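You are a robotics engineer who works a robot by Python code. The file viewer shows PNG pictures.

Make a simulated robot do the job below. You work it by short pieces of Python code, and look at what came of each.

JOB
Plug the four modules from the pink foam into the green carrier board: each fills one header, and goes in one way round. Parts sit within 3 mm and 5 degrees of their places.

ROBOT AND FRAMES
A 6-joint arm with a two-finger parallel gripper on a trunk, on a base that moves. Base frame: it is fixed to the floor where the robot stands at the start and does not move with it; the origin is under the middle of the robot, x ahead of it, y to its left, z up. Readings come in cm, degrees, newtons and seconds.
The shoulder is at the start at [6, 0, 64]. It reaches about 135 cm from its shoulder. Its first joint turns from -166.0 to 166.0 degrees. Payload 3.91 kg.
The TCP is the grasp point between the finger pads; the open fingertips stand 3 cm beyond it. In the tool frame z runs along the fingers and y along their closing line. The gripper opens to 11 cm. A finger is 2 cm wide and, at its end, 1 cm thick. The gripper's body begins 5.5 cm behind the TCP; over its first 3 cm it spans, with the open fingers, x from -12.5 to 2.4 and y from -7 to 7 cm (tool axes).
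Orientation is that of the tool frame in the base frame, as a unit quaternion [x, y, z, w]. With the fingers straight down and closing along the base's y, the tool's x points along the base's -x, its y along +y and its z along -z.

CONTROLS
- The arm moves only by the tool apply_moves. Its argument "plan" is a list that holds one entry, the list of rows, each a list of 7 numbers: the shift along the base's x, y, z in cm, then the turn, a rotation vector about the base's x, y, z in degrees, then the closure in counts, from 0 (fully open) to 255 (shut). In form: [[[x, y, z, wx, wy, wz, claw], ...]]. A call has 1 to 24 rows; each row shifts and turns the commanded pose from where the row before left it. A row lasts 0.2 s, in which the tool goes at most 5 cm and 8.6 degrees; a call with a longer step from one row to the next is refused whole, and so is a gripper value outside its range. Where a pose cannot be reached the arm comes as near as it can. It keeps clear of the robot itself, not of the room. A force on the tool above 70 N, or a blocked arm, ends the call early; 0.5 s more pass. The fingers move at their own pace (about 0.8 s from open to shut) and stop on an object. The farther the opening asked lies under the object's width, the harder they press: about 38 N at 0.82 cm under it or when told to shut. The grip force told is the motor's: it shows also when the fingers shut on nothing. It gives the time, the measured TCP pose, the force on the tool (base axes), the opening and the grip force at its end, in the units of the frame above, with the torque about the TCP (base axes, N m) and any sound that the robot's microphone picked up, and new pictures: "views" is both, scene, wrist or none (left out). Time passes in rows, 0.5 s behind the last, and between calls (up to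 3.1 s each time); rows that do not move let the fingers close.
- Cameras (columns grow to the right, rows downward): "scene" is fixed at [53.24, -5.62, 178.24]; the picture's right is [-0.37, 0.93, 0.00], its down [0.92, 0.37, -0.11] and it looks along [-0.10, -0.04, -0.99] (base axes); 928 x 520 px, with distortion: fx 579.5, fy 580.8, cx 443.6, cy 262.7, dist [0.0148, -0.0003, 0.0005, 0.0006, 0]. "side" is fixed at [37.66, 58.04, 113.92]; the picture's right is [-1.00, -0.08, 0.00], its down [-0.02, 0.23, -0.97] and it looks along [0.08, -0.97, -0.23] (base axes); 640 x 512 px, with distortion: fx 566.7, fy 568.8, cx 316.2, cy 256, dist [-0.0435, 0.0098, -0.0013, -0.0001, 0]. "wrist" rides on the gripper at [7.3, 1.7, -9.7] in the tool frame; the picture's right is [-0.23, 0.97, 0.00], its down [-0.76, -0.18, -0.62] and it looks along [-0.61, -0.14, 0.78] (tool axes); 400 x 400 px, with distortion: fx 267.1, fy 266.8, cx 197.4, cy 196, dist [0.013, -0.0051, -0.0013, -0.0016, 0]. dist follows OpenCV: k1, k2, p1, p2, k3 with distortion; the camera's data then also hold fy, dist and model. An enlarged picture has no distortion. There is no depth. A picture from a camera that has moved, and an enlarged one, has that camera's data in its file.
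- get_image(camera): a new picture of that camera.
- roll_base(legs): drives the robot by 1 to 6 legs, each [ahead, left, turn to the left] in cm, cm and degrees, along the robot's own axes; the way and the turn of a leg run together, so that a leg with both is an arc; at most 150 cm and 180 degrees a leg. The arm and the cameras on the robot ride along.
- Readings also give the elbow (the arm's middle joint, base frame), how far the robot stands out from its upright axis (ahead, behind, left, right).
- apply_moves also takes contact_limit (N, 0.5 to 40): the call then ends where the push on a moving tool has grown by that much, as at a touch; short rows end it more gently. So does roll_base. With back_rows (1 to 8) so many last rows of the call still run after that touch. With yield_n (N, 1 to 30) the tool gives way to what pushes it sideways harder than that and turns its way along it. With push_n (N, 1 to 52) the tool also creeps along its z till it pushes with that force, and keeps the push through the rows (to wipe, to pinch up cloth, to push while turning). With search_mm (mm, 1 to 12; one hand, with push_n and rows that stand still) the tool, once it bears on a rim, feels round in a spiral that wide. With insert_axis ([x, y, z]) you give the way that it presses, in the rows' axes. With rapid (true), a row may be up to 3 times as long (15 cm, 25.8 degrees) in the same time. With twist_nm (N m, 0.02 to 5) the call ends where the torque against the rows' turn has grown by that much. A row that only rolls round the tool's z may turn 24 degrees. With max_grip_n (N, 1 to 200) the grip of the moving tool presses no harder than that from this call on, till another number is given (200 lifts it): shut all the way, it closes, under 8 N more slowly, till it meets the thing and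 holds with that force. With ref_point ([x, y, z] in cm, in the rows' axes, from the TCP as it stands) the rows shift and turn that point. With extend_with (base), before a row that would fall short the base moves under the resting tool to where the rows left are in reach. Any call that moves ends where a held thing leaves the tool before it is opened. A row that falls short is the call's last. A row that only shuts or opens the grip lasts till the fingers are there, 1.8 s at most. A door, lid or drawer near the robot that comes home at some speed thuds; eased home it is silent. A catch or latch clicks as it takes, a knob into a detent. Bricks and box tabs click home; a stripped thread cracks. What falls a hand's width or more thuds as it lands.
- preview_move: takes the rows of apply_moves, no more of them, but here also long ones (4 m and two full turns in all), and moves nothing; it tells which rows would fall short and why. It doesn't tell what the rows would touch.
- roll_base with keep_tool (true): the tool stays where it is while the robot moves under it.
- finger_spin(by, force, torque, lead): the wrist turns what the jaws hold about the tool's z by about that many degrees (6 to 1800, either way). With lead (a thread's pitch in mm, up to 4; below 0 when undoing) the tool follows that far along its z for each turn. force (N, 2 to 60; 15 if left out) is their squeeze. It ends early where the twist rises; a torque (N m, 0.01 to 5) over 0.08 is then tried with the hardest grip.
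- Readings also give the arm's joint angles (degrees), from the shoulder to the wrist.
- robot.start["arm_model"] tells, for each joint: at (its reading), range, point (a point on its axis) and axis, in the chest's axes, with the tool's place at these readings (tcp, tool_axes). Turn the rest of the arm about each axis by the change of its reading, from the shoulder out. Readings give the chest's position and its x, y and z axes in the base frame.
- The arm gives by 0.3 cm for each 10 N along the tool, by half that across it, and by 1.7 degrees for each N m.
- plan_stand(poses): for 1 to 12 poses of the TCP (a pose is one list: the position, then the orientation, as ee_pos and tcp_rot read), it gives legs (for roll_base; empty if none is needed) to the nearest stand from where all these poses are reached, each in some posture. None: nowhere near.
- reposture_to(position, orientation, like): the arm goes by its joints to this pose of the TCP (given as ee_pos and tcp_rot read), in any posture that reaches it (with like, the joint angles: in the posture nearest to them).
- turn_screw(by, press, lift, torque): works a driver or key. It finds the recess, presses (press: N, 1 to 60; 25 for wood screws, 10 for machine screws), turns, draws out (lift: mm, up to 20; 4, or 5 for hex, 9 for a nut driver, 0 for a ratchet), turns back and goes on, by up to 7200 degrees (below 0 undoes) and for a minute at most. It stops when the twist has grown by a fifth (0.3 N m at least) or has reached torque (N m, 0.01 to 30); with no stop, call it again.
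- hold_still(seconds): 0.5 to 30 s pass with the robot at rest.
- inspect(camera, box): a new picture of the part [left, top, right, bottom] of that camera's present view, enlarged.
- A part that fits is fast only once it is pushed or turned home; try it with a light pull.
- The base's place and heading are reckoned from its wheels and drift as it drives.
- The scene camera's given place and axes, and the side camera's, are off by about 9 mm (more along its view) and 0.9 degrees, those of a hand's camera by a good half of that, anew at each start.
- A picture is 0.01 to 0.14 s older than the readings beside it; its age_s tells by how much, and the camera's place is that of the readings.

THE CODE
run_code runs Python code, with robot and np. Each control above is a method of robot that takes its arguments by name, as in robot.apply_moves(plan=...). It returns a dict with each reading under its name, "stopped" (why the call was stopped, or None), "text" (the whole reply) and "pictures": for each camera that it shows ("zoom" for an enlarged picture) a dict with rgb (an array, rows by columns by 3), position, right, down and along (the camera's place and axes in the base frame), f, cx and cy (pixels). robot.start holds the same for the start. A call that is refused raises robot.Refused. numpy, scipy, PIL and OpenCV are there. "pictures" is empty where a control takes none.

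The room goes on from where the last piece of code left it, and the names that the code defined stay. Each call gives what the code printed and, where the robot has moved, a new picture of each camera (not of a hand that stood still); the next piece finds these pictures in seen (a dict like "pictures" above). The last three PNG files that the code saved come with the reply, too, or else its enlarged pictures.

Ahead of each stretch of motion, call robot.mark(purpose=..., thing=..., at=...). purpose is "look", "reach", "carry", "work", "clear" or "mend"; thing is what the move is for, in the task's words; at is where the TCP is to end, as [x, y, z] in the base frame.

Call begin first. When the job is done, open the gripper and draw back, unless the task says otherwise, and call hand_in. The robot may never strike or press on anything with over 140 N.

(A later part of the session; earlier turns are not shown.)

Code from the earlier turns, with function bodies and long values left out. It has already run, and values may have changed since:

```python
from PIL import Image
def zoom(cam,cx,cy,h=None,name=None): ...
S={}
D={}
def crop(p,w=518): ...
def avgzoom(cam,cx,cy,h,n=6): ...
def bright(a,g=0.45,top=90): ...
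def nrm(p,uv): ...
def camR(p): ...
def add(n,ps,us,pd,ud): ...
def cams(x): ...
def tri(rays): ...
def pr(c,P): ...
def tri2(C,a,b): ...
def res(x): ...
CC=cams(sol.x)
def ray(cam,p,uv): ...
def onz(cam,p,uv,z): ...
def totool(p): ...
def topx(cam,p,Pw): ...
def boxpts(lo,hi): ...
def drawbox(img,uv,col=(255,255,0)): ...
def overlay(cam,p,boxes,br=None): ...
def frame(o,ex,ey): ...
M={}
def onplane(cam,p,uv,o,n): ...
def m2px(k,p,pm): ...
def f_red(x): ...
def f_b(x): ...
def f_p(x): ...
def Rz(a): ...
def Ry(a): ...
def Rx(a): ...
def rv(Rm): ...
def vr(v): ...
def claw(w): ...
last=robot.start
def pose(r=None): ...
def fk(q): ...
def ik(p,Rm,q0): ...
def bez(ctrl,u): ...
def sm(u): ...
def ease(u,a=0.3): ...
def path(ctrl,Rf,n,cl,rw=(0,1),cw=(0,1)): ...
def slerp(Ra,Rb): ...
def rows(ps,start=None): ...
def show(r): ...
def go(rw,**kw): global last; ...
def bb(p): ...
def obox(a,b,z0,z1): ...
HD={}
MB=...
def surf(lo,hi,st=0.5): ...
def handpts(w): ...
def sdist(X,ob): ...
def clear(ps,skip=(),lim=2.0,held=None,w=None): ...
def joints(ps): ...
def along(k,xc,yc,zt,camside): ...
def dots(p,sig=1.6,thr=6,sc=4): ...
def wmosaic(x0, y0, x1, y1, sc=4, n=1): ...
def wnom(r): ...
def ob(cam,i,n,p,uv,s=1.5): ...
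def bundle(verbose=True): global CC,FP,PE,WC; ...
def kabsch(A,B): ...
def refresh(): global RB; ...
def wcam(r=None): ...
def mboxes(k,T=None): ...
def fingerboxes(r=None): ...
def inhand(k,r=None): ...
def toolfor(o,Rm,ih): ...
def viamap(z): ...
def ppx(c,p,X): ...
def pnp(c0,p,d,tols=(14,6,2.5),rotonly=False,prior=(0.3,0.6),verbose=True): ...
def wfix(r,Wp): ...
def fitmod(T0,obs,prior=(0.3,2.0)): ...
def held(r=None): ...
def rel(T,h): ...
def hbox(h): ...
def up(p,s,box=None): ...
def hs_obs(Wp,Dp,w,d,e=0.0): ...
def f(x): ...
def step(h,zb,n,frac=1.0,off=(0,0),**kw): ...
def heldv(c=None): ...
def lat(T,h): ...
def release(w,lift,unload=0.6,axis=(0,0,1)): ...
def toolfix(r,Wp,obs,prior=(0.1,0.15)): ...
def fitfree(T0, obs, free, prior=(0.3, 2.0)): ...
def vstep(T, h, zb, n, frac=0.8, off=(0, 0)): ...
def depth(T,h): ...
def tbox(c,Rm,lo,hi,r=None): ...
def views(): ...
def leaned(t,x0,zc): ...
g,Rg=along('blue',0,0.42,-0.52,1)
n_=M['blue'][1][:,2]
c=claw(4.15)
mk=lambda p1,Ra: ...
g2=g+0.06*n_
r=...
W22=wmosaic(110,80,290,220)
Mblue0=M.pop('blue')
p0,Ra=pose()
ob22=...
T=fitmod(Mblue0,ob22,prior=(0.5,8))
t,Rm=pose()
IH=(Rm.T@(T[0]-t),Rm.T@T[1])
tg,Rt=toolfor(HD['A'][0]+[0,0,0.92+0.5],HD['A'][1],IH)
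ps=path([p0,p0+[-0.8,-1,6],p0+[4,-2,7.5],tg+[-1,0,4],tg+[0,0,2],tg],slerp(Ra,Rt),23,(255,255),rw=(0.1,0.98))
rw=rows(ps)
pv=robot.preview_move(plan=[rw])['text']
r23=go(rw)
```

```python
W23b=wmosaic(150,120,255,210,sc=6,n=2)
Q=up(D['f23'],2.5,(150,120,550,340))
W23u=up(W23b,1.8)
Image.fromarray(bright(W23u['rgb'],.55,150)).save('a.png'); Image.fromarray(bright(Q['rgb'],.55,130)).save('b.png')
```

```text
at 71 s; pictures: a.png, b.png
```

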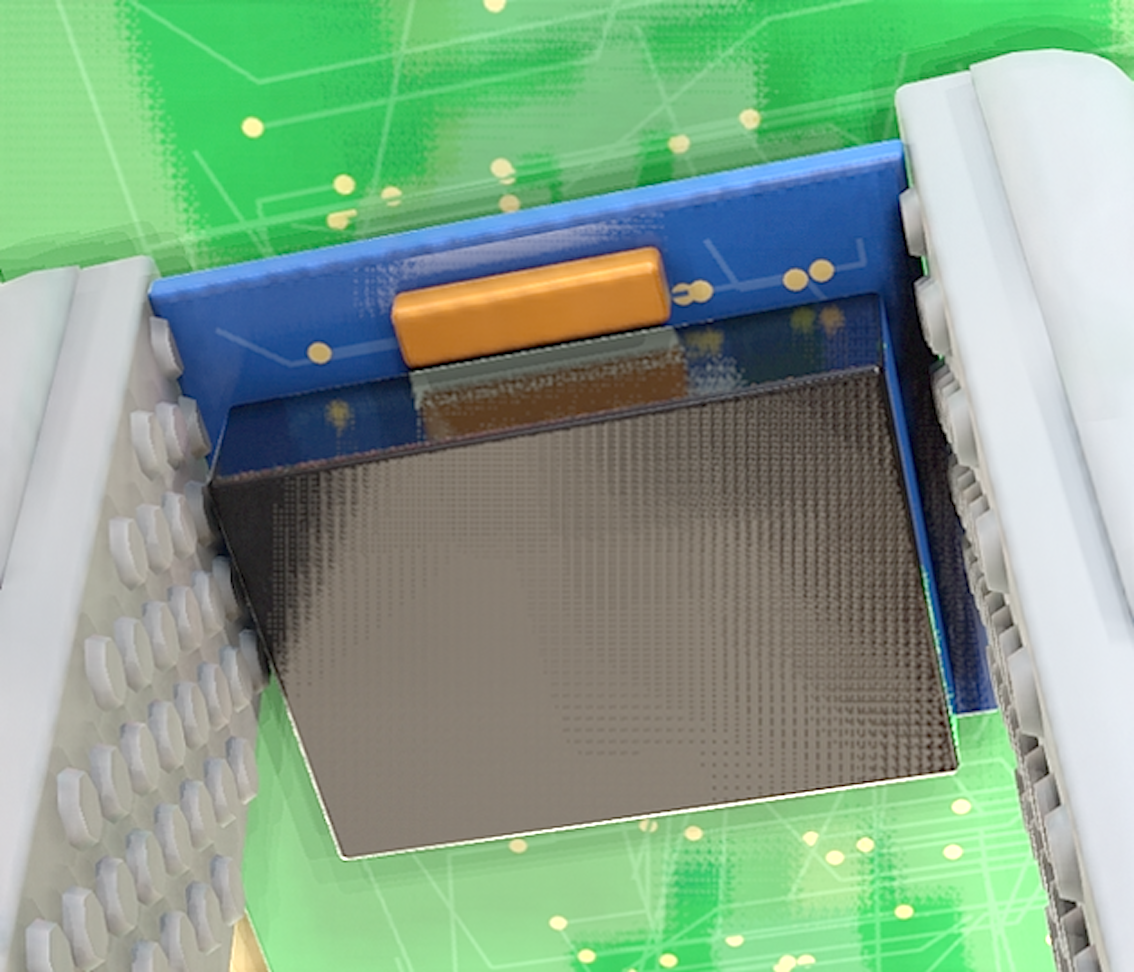

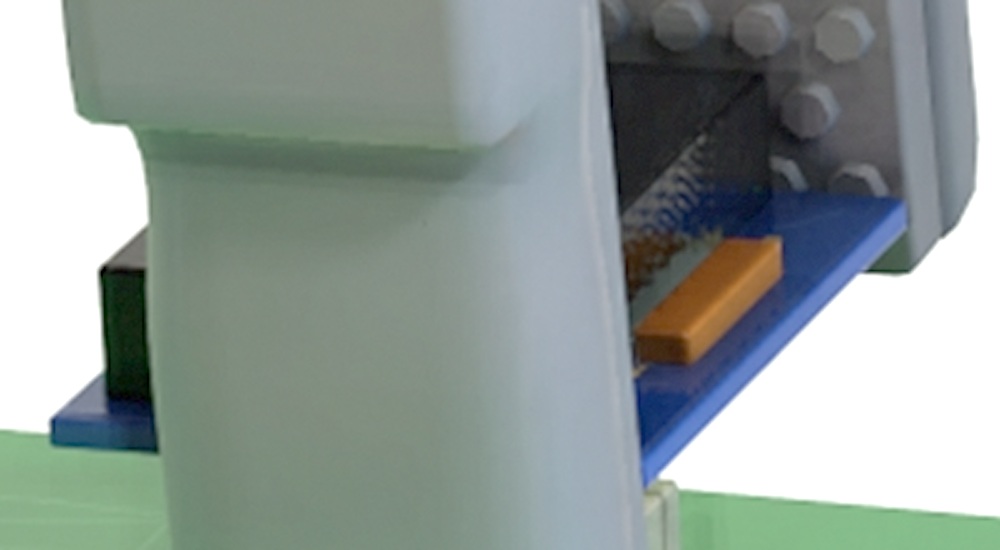

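```python
def scl(p,s): return dict(f=p['f']*s,cx=p['cx']*s,cy=p['cy']*s)
Ws=scl(W23u,1/2.7); Qs=scl(Q,1.6/2.5)
wo=[((-1.68,1.49,0),(152,302)),((1.68,1.49,0),(904,158)),((-1.68,1.49,-.16),(152,284)),((1.68,1.49,-.16),(901,140)),((-1.47,.87,.71),(209,483)),((1.47,.87,.71),(880,369)),((1.47,-1.28,.71),(958,772)),((-1.47,-1.28,.71),(342,861)),((-1.47,.87,0),(230,408)),((1.47,.87,0),(879,293))]
so=[((1.68,-1.49,0),(50,417)),((1.68,-1.49,-.16),(52,446)),((-1.68,1.49,0),(904,200)),((1.47,-1.28,.71),(99,267)),((1.47,-1.28,0),(107,399)),((-1.47,.87,.71),(766,70))]
ob23=[('wrist',Ws,a,np.array(b)/2.7) for a,b in wo]+[('side',Qs,a,np.array(b)*1.6/2.5) for a,b in so]
rel(held(),'A'); T=fitfree(held(),ob23,{(2,.71):.03,(1,.87):.03,(1,-1.28):.03,(0,1.47):.02,(0,-1.47):.02}); rel(T,'A')
c_=CC['wrist']; CM=(c_[1].T@(T[0]-c_[0]),c_[1].T@T[1]); MB['blue'][2]=([-1.05,-.3,-.93],[1.05,.3,-.16])
Image.fromarray(overlay('wrist',W23u,mboxes('blue',T)[:2],(.55,150))).save('a.png')
Image.fromarray(overlay('side',up(D['f23'],1.6),mboxes('blue',T)+hbox('A'),(.6,170))).save('b.png')
Image.fromarray(overlay('scene',S['hA'],[boxpts([-1.1,-.35,-.01],[1.1,.35,0])@HD['A'][1].T+HD['A'][0],boxpts([-1.3,-.55,-.01],[1.3,.55,0])@HD['A'][1].T+HD['A'][0]],(1,255))).save('c.png')
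rw=vstep(T,'A',0.15,3)
```

```text
plug bottom in header frame [-0.05  0.05  0.48] turn [ 0.03  0.32 -0.13]
res [[-0.9, -1.3], [-0.8, -0.6], [1.3, -1.1], [-0.2, -0.2], [-0.2, 1.4], [0.5, 0.2], [-0.7, -0.6], [0.3, -0.6], [0.2, -0.7], [-0.9, -1.1], [-1.0, -1.3], [-1.0, -0.3], [-0.6, -2.6], [-0.7, -0.3], [-0.2, 0.5], [-0.7, -0.1]]
{(2, 0.71): np.float64(0.677), (1, 0.87): np.float64(0.887), (1, -1.28): np.float64(-1.281), (0, 1.47): np.float64(1.476), (0, -1.47): np.float64(-1.489)}
plug bottom in header frame [0.01 0.14 0.51] turn [ 1.06  0.08 -0.21]
sum [ 0.09 -0.03 -0.36 -0.04 -0.85  0.17]
at 71 s; pictures: a.png, b.png, c.png
```

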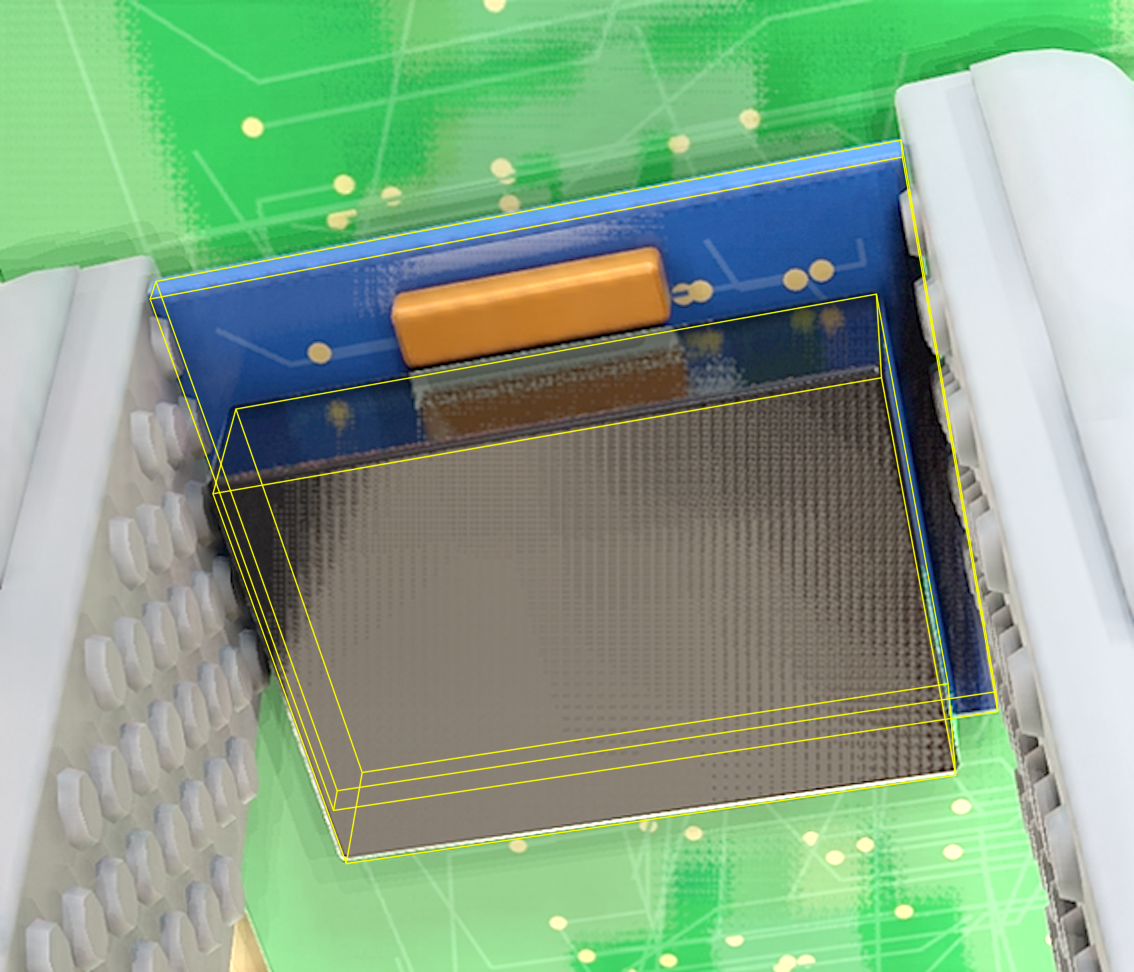

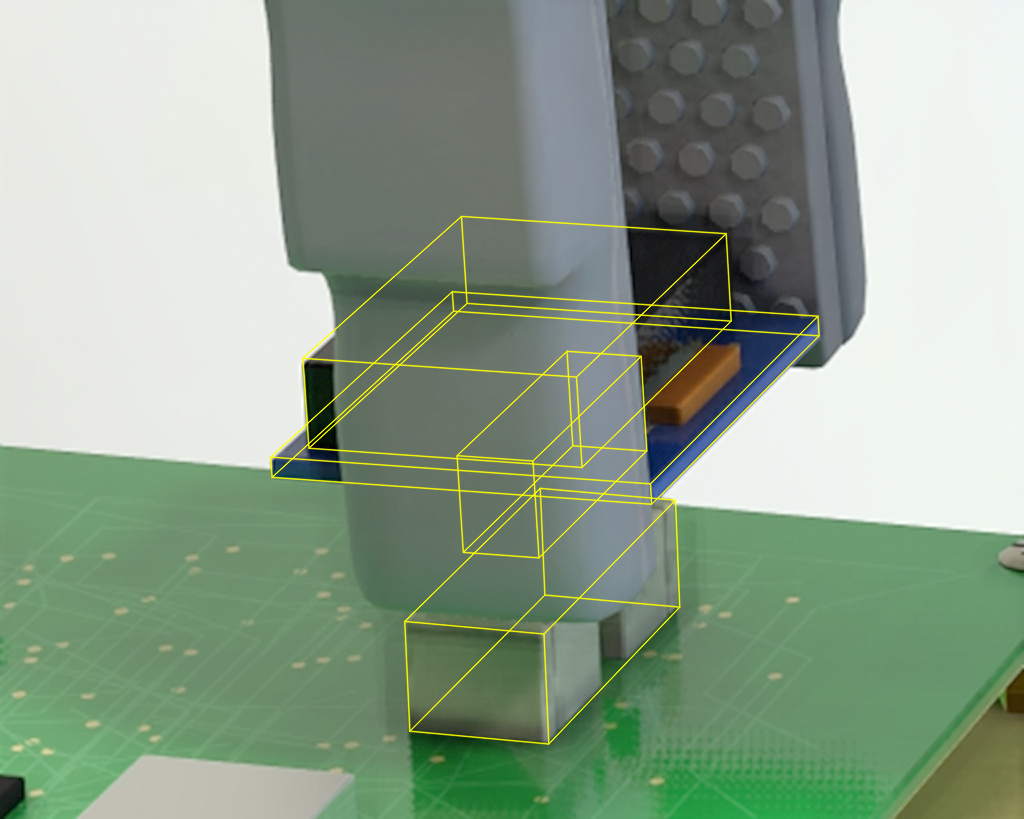

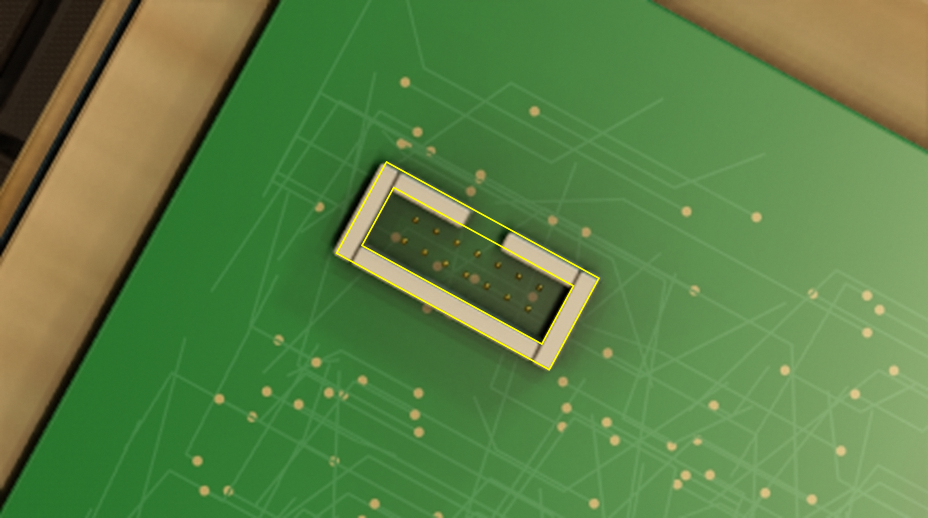

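```python
rw[1][0]-=0.04
r24=go(rw)
W24=wmosaic(110,60,400,270); CC['wrist']=wfix(r24,W24); T24=heldv(); rel(T24,'A')
D['f24']=avgzoom('side',200,344,44,4)
Image.fromarray(overlay('side',up(D['f24'],1.6),mboxes('blue',T24)+hbox('A'),(.6,170))).save('a.png')
```

```text
t: 72.5
ee_pos: [58.03, -12.47, 86.62]
tcp_rot: [0.059, 0.998, -0.035, -0.003]
force: [2.7, -0.9, 0.7]
wrist_torque: [-0.05, -0.14, 0.02]
gripper_width: 3.26
finger_force: 38.1
joint angles: [11.9, -3.8, 0.0, 116.0, -4.4, 67.5, -3.4]
elbow: [6.75, -0.26, 123.51]
joints allow a turn about the tool's z of: [170.0, -170.0]
robot x, y, heading: [-0.24, -0.01, -0.1]
stands out: [71.8, 30.5, 30.5, 30.5]
chest position: [6.3, -0.01, 63.9]
chest axes: [[1.0, 0.0, -0.0028], [0.0, 1.0, 0.0004], [0.0028, -0.0004, 1.0]]
pnp 90 of 163 rms [0.18 0.18] shift [ 0.02  0.02 -0.24  0.05 -0.13 -0.02]
plug bottom in header frame [ 0.02 -0.01  0.11] turn [-0.    0.08  0.25]
at 73 s; pictures: scene, wrist, side, a.png
```

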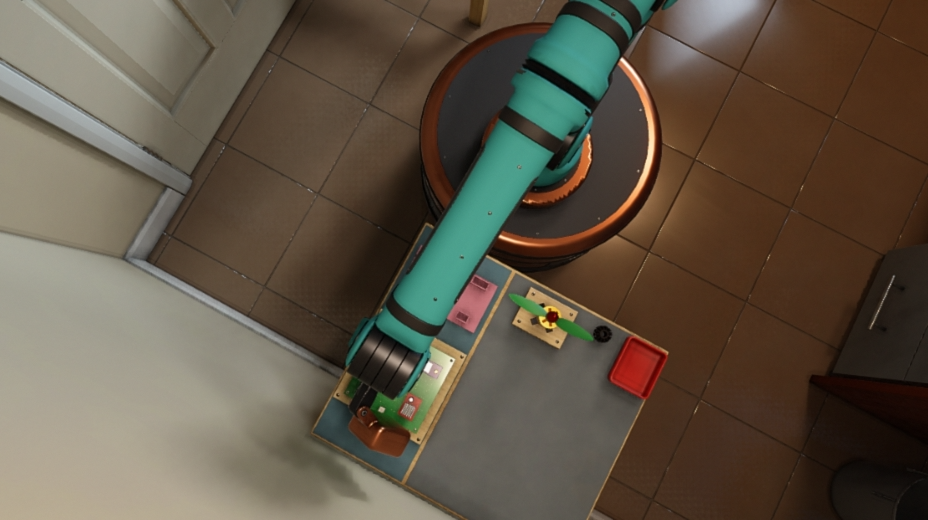

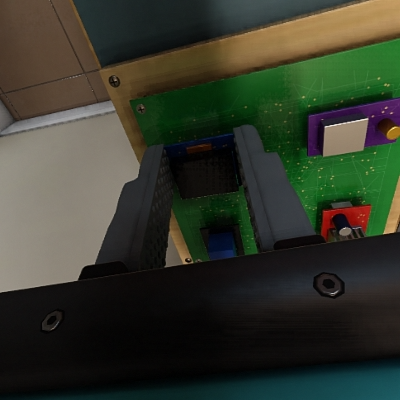

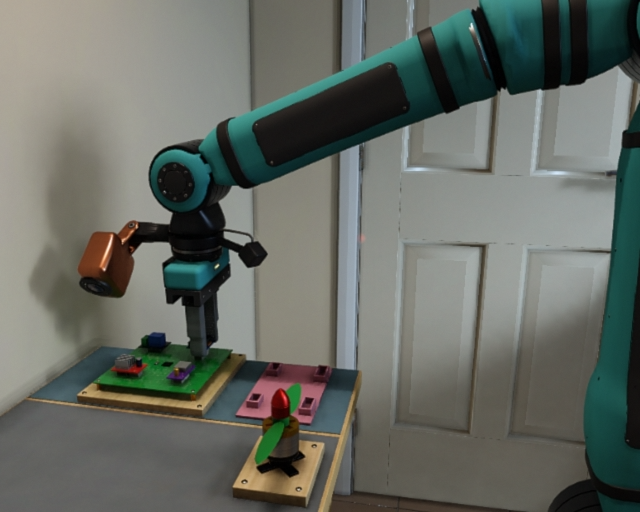

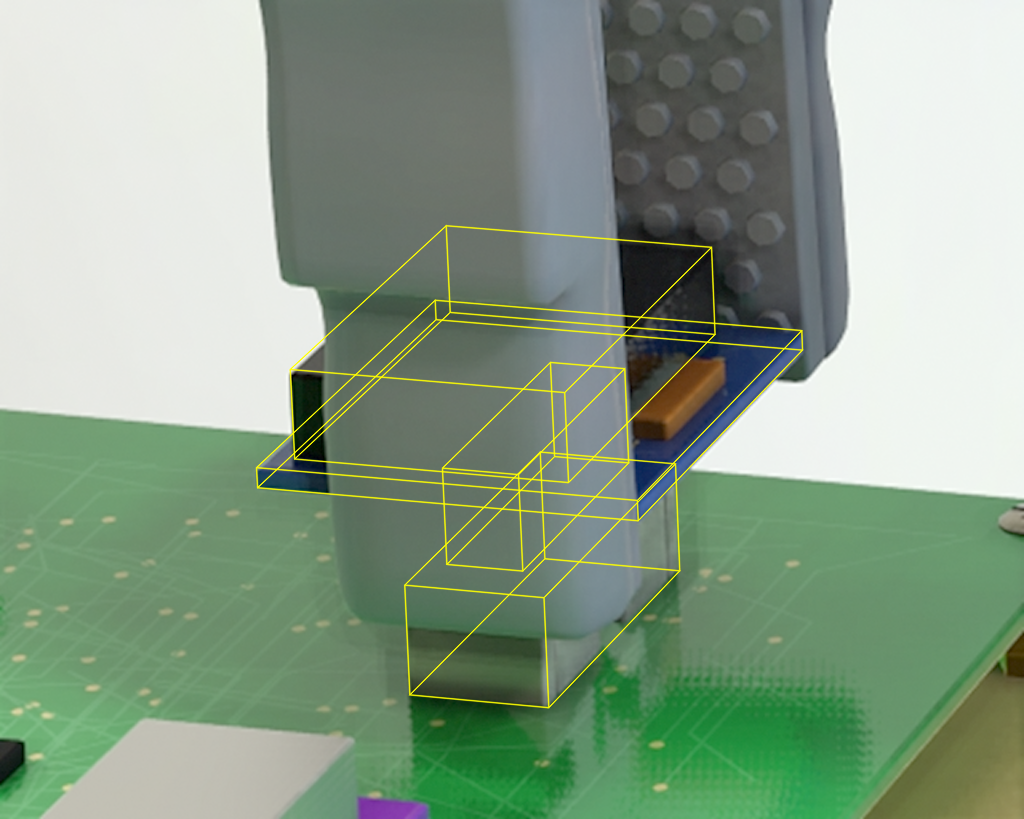

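```python
robot.mark(purpose='work',thing='blue module',at=[float(v) for v in pose()[0]+[0,0,-0.87]])
rw=[[0.03,-0.01,-0.08,0,0,0,255]]+[[0,0,-0.13,0,0,0,255]]*4
r25=go(rw,contact_limit=7)
W25=wmosaic(110,60,400,270); CC['wrist']=wfix(r25,W25); T25=heldv(); rel(T25,'A')
if depth(T25,'A')<-0.14:
    r25=go([[0,0,-0.2,0,0,0,255]]*7,contact_limit=22)
    W25=wmosaic(110,60,400,270); CC['wrist']=wfix(r25,W25); T25=heldv(); rel(T25,'A')
D['f25']=avgzoom('side',200,346,44,4)
Image.fromarray(overlay('side',up(D['f25'],1.6),mboxes('blue',T25)[:2]+hbox('A'),(.6,170))).save('a.png')
```

```text
t: 74.2
ee_pos: [58.05, -12.38, 86.23]
tcp_rot: [0.06, 0.998, -0.035, -0.004]
force: [2.0, -1.9, 0.8]
wrist_torque: [-0.01, -0.11, 0.01]
gripper_width: 3.26
finger_force: 38.2
joint angles: [11.9, -3.7, 0.0, 116.0, -4.3, 67.4, -3.3]
elbow: [6.79, -0.38, 123.3]
joints allow a turn about the tool's z of: [170.0, -170.0]
robot x, y, heading: [-0.24, -0.01, -0.1]
stands out: [71.8, 30.5, 30.5, 30.5]
chest position: [6.29, -0.01, 63.9]
chest axes: [[1.0, 0.0, -0.0027], [0.0, 1.0, 0.0005], [0.0027, -0.0005, 1.0]]
stopped in row 5: the force on the tool changed by as much as was asked; the commanded pose now lies on the row's line, as far along as the tool got
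pnp 93 of 161 rms [0.21 0.28] shift [ 0.01 -0.09 -0.06  0.09 -0.12 -0.  ]
plug bottom in header frame [ 0.02 -0.02 -0.1 ] turn [0.12 0.04 0.15]
at 74 s; pictures: scene, wrist, side, a.png
```

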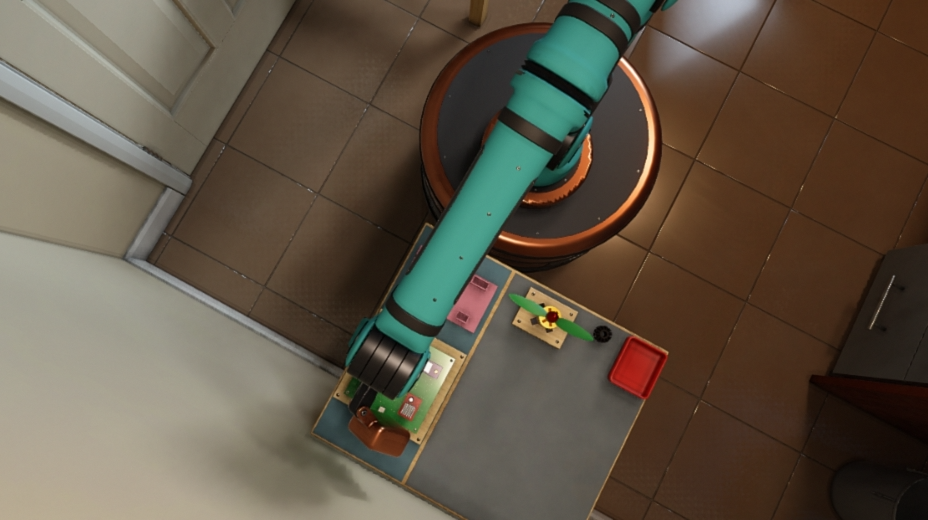

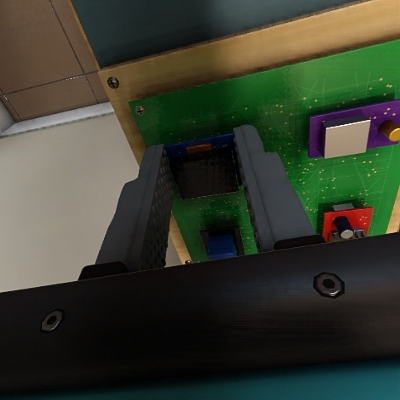

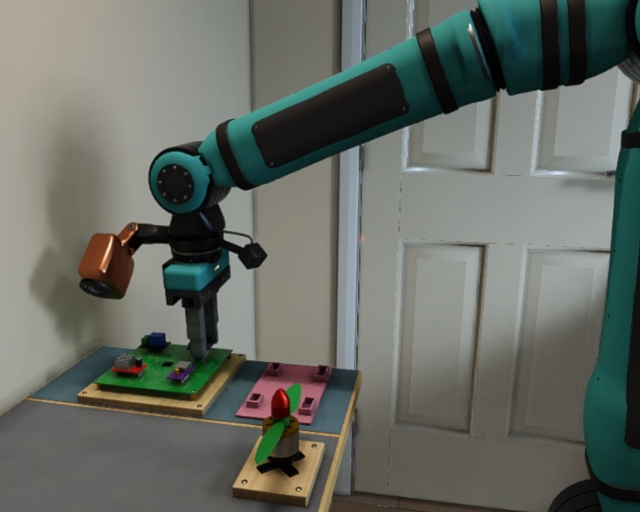

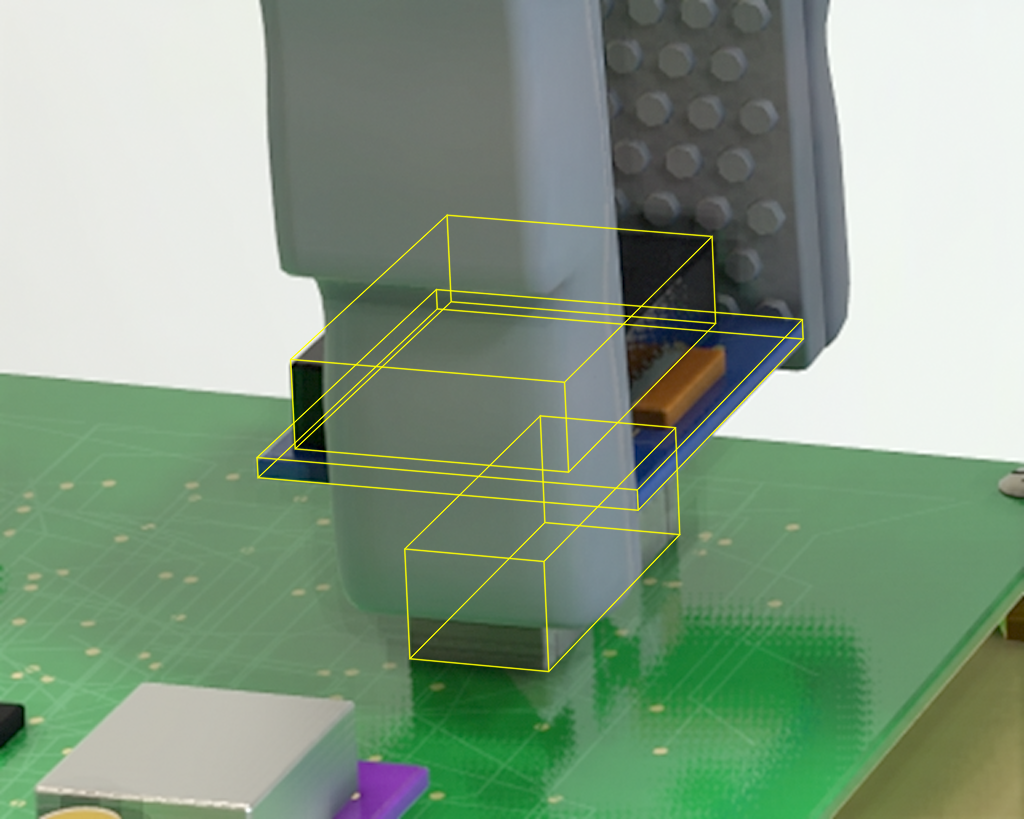

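```python
r26=go([[0.02,-0.02,-0.2,0,0,0,255]]+[[0,0,-0.2,0,0,0,255]]*7,contact_limit=24)
W26=wmosaic(110,60,400,270); CC['wrist']=wfix(r26,W26); T26=heldv(); rel(T26,'A')
D['f26']=avgzoom('side',200,346,44,4)
Image.fromarray(overlay('side',up(D['f26'],1.6),mboxes('blue',T26)[:2]+hbox('A'),(.6,170))).save('a.png')
```

```text
t: 76.0
ee_pos: [58.08, -12.44, 85.62]
tcp_rot: [0.06, 0.997, -0.038, -0.002]
force: [-0.1, -1.4, 22.7]
wrist_torque: [-0.09, -0.08, 0.0]
gripper_width: 3.26
finger_force: 38.2
joint angles: [11.9, -3.4, 0.0, 116.6, -4.5, 66.4, -3.1]
elbow: [6.94, 0.02, 123.45]
joints allow a turn about the tool's z of: [170.0, -170.0]
robot x, y, heading: [-0.24, -0.01, -0.1]
stands out: [71.8, 30.5, 30.5, 30.5]
chest position: [6.13, -0.0, 64.03]
chest axes: [[1.0, 0.0, -0.0015], [0.0, 1.0, 0.0002], [0.0015, -0.0002, 1.0]]
heard: snap
pnp 92 of 151 rms [0.25 0.23] shift [-0.03 -0.09 -0.09  0.3  -0.12  0.01]
plug bottom in header frame [-0.01 -0.02 -0.74] turn [-0.1   0.17  0.17]
at 76 s; pictures: scene, wrist, side, a.png
```

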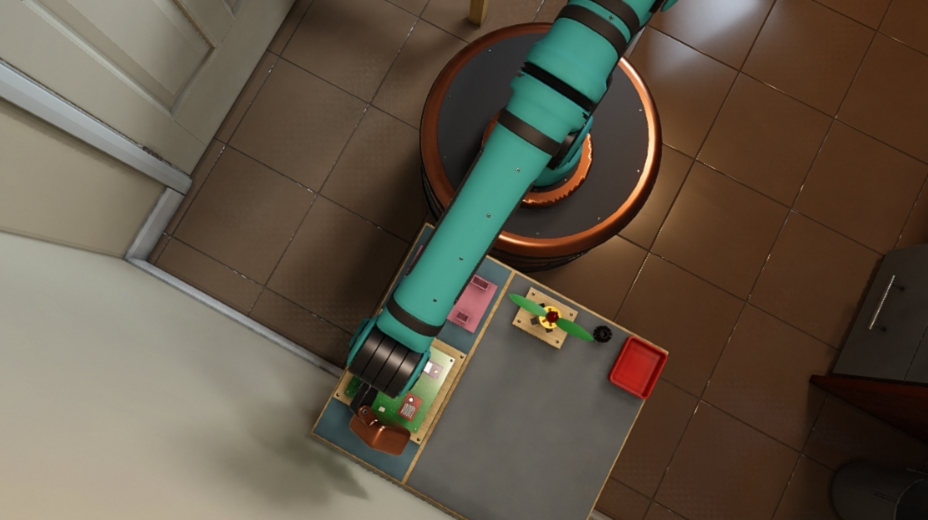

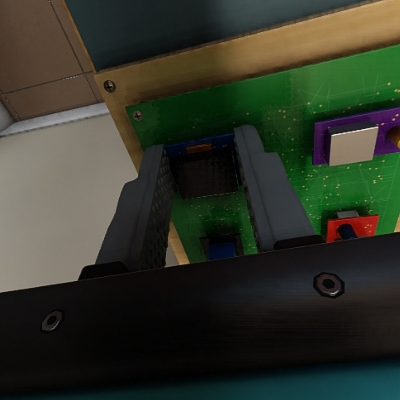

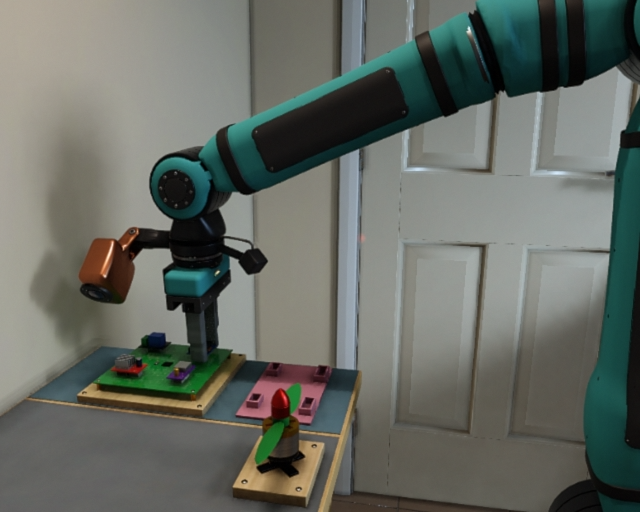

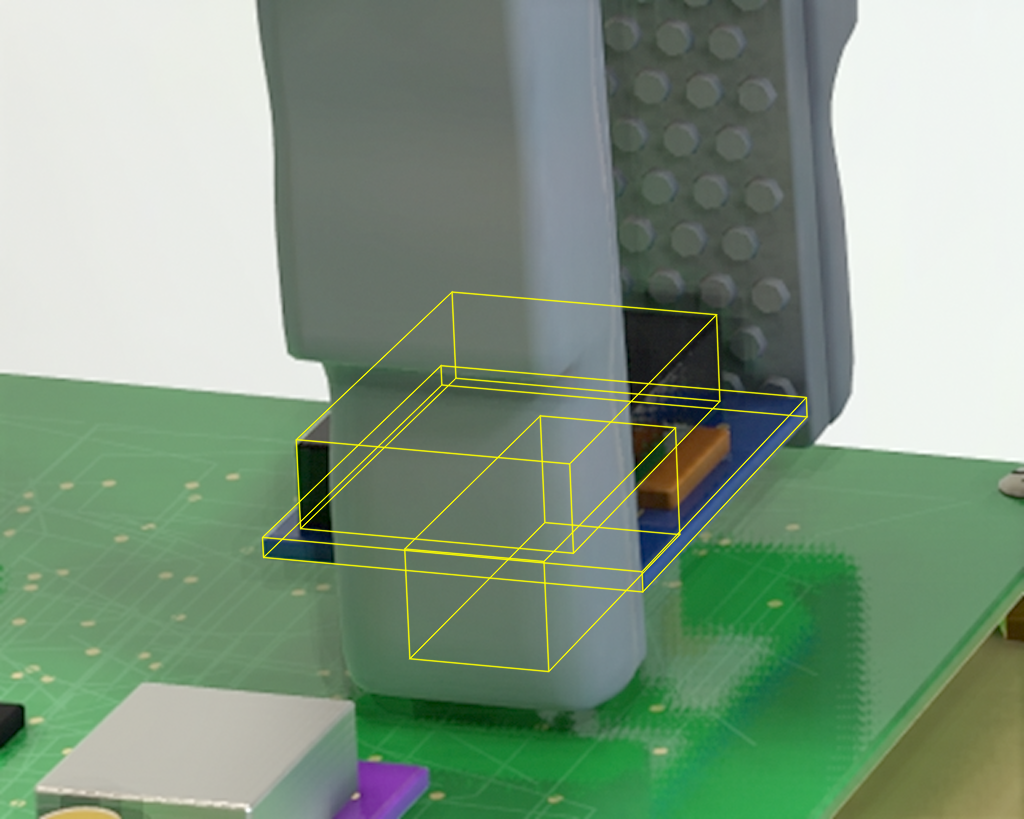

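```python
M['blue']=T26
c=round(claw(4.4)); p0,Ra=pose()
ps=path([p0,p0+[0,0,9],p0+[-9,-4,14]],slerp(Ra,Ra),10,(c,0),cw=(0.4,0.9))
clear(ps,lim=1.0)
rw=[[0,0,0.48,0,0,0,255]]*2+[[0,0,0,0,0,0,c]]+rows(ps)
robot.mark(purpose='clear',thing='blue module',at=[float(v) for v in ps[-1][0]])
r27=go(rw)
seat={k:(HD[h][0]+[0,0,.17],HD[h][1]) for k,h in dict(red='D',relay='C',purple='B',blue='A').items()}
bx=sum([mboxes(k,T)[:1] for k,T in seat.items()],[])
S['end']=avgzoom('scene',400,378,104,3); D['end1']=avgzoom('side',143,354,64,3); D['end2']=avgzoom('side',190,360,56,3)
Image.fromarray(overlay('scene',S['end'],bx,(.9,240))).save('a.png')
Image.fromarray(overlay('side',up(D['end1'],1.6),bx,(.7,200))).save('b.png'); Image.fromarray(overlay('side',up(D['end2'],1.6),bx,(.7,200))).save('c.png')
```

```text
[(0.49, ('fingers', 'blue0'), 0), (0.67, ('fingers', 'board'), 0), (0.68, ('fingers', 'blue1'), 1), (0.85, ('fingers', 'hA'), 0)]
t: 79.3
ee_pos: [49.09, -16.42, 99.65]
tcp_rot: [0.059, 0.998, -0.033, -0.007]
force: [-0.7, -0.2, -0.5]
wrist_torque: [-0.01, 0.01, 0.0]
gripper_width: 10.98
finger_force: 0.1
joint angles: [19.2, -13.2, 0.0, 110.7, -3.9, 82.2, -11.8]
elbow: [-2.66, 3.17, 122.81]
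joints allow a turn about the tool's z of: [180.0, -160.0]
robot x, y, heading: [-0.24, -0.01, -0.1]
stands out: [62.9, 30.5, 30.5, 30.5]
chest position: [6.16, -0.01, 64.03]
chest axes: [[1.0, 0.0, -0.0018], [0.0, 1.0, 0.0003], [0.0018, -0.0003, 1.0]]
at 79 s; pictures: scene, wrist, side, a.png, b.png, c.png
```

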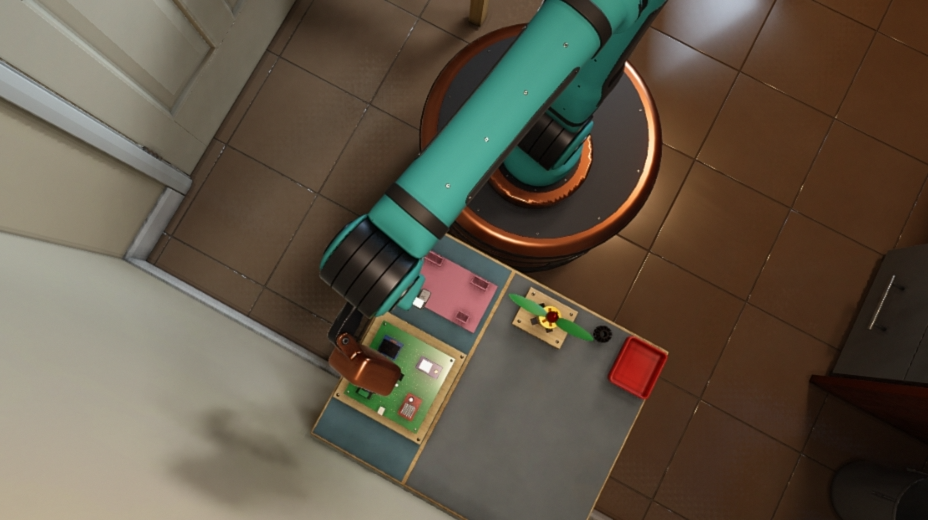

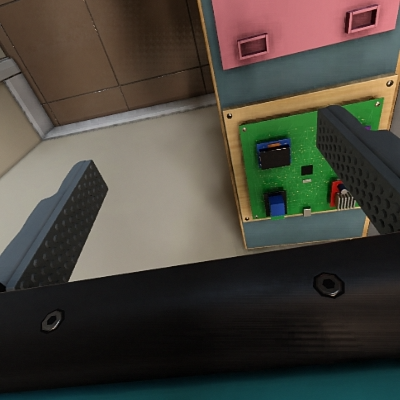

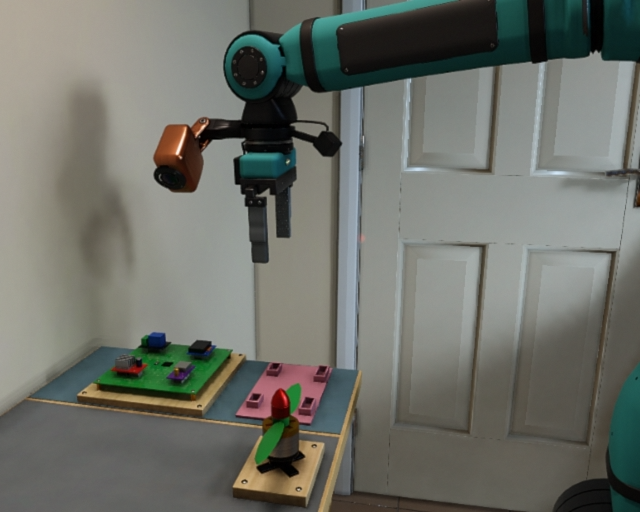

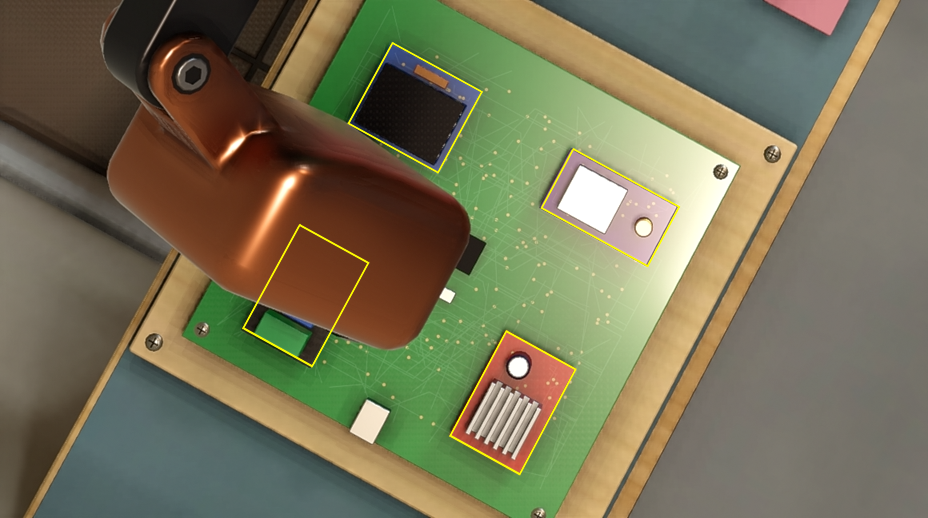

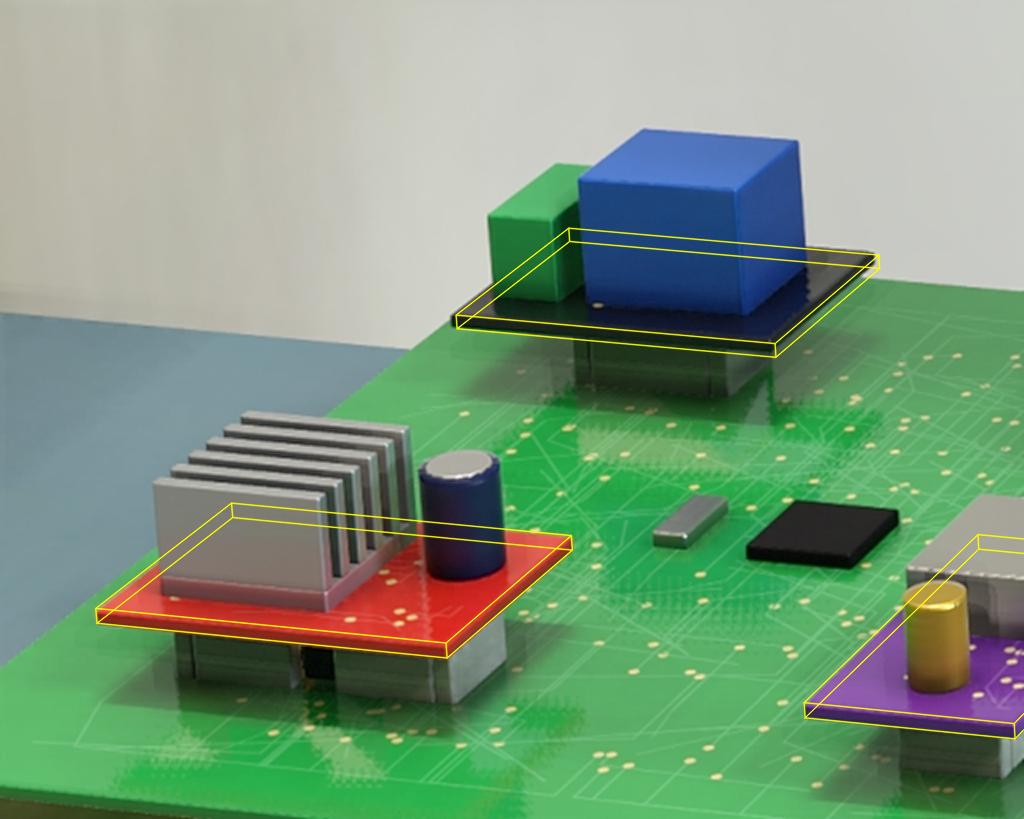

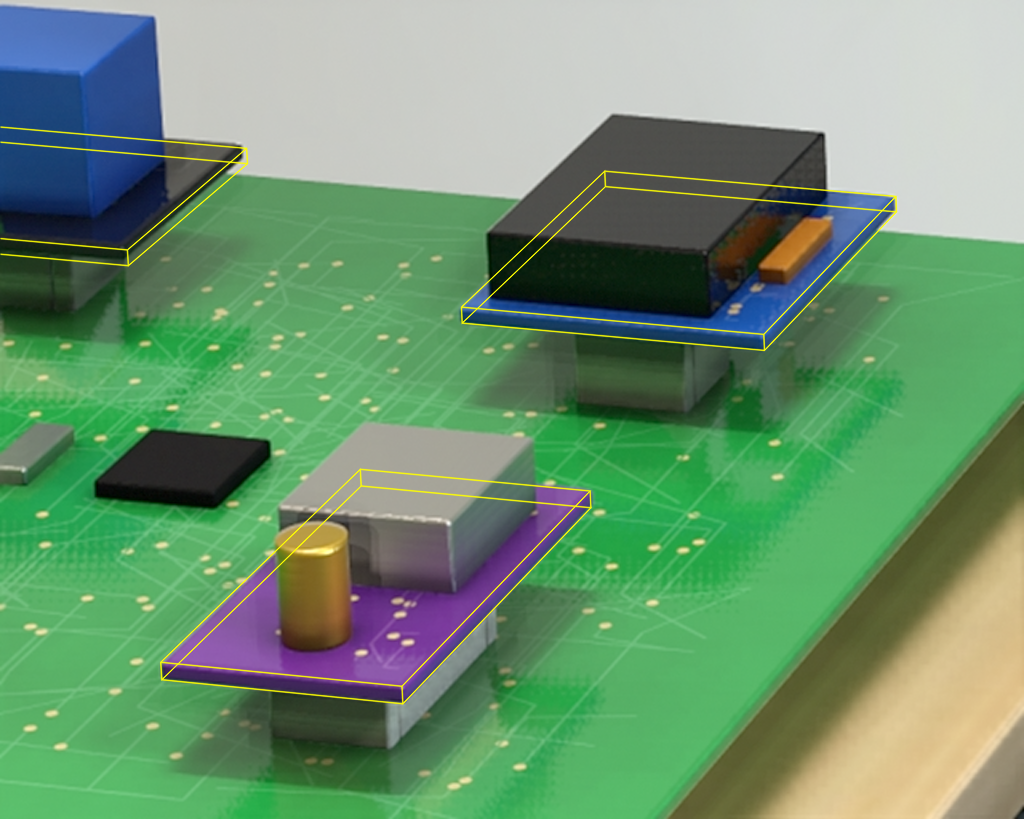

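Request:
hand_in()

```text
Handed in.
```

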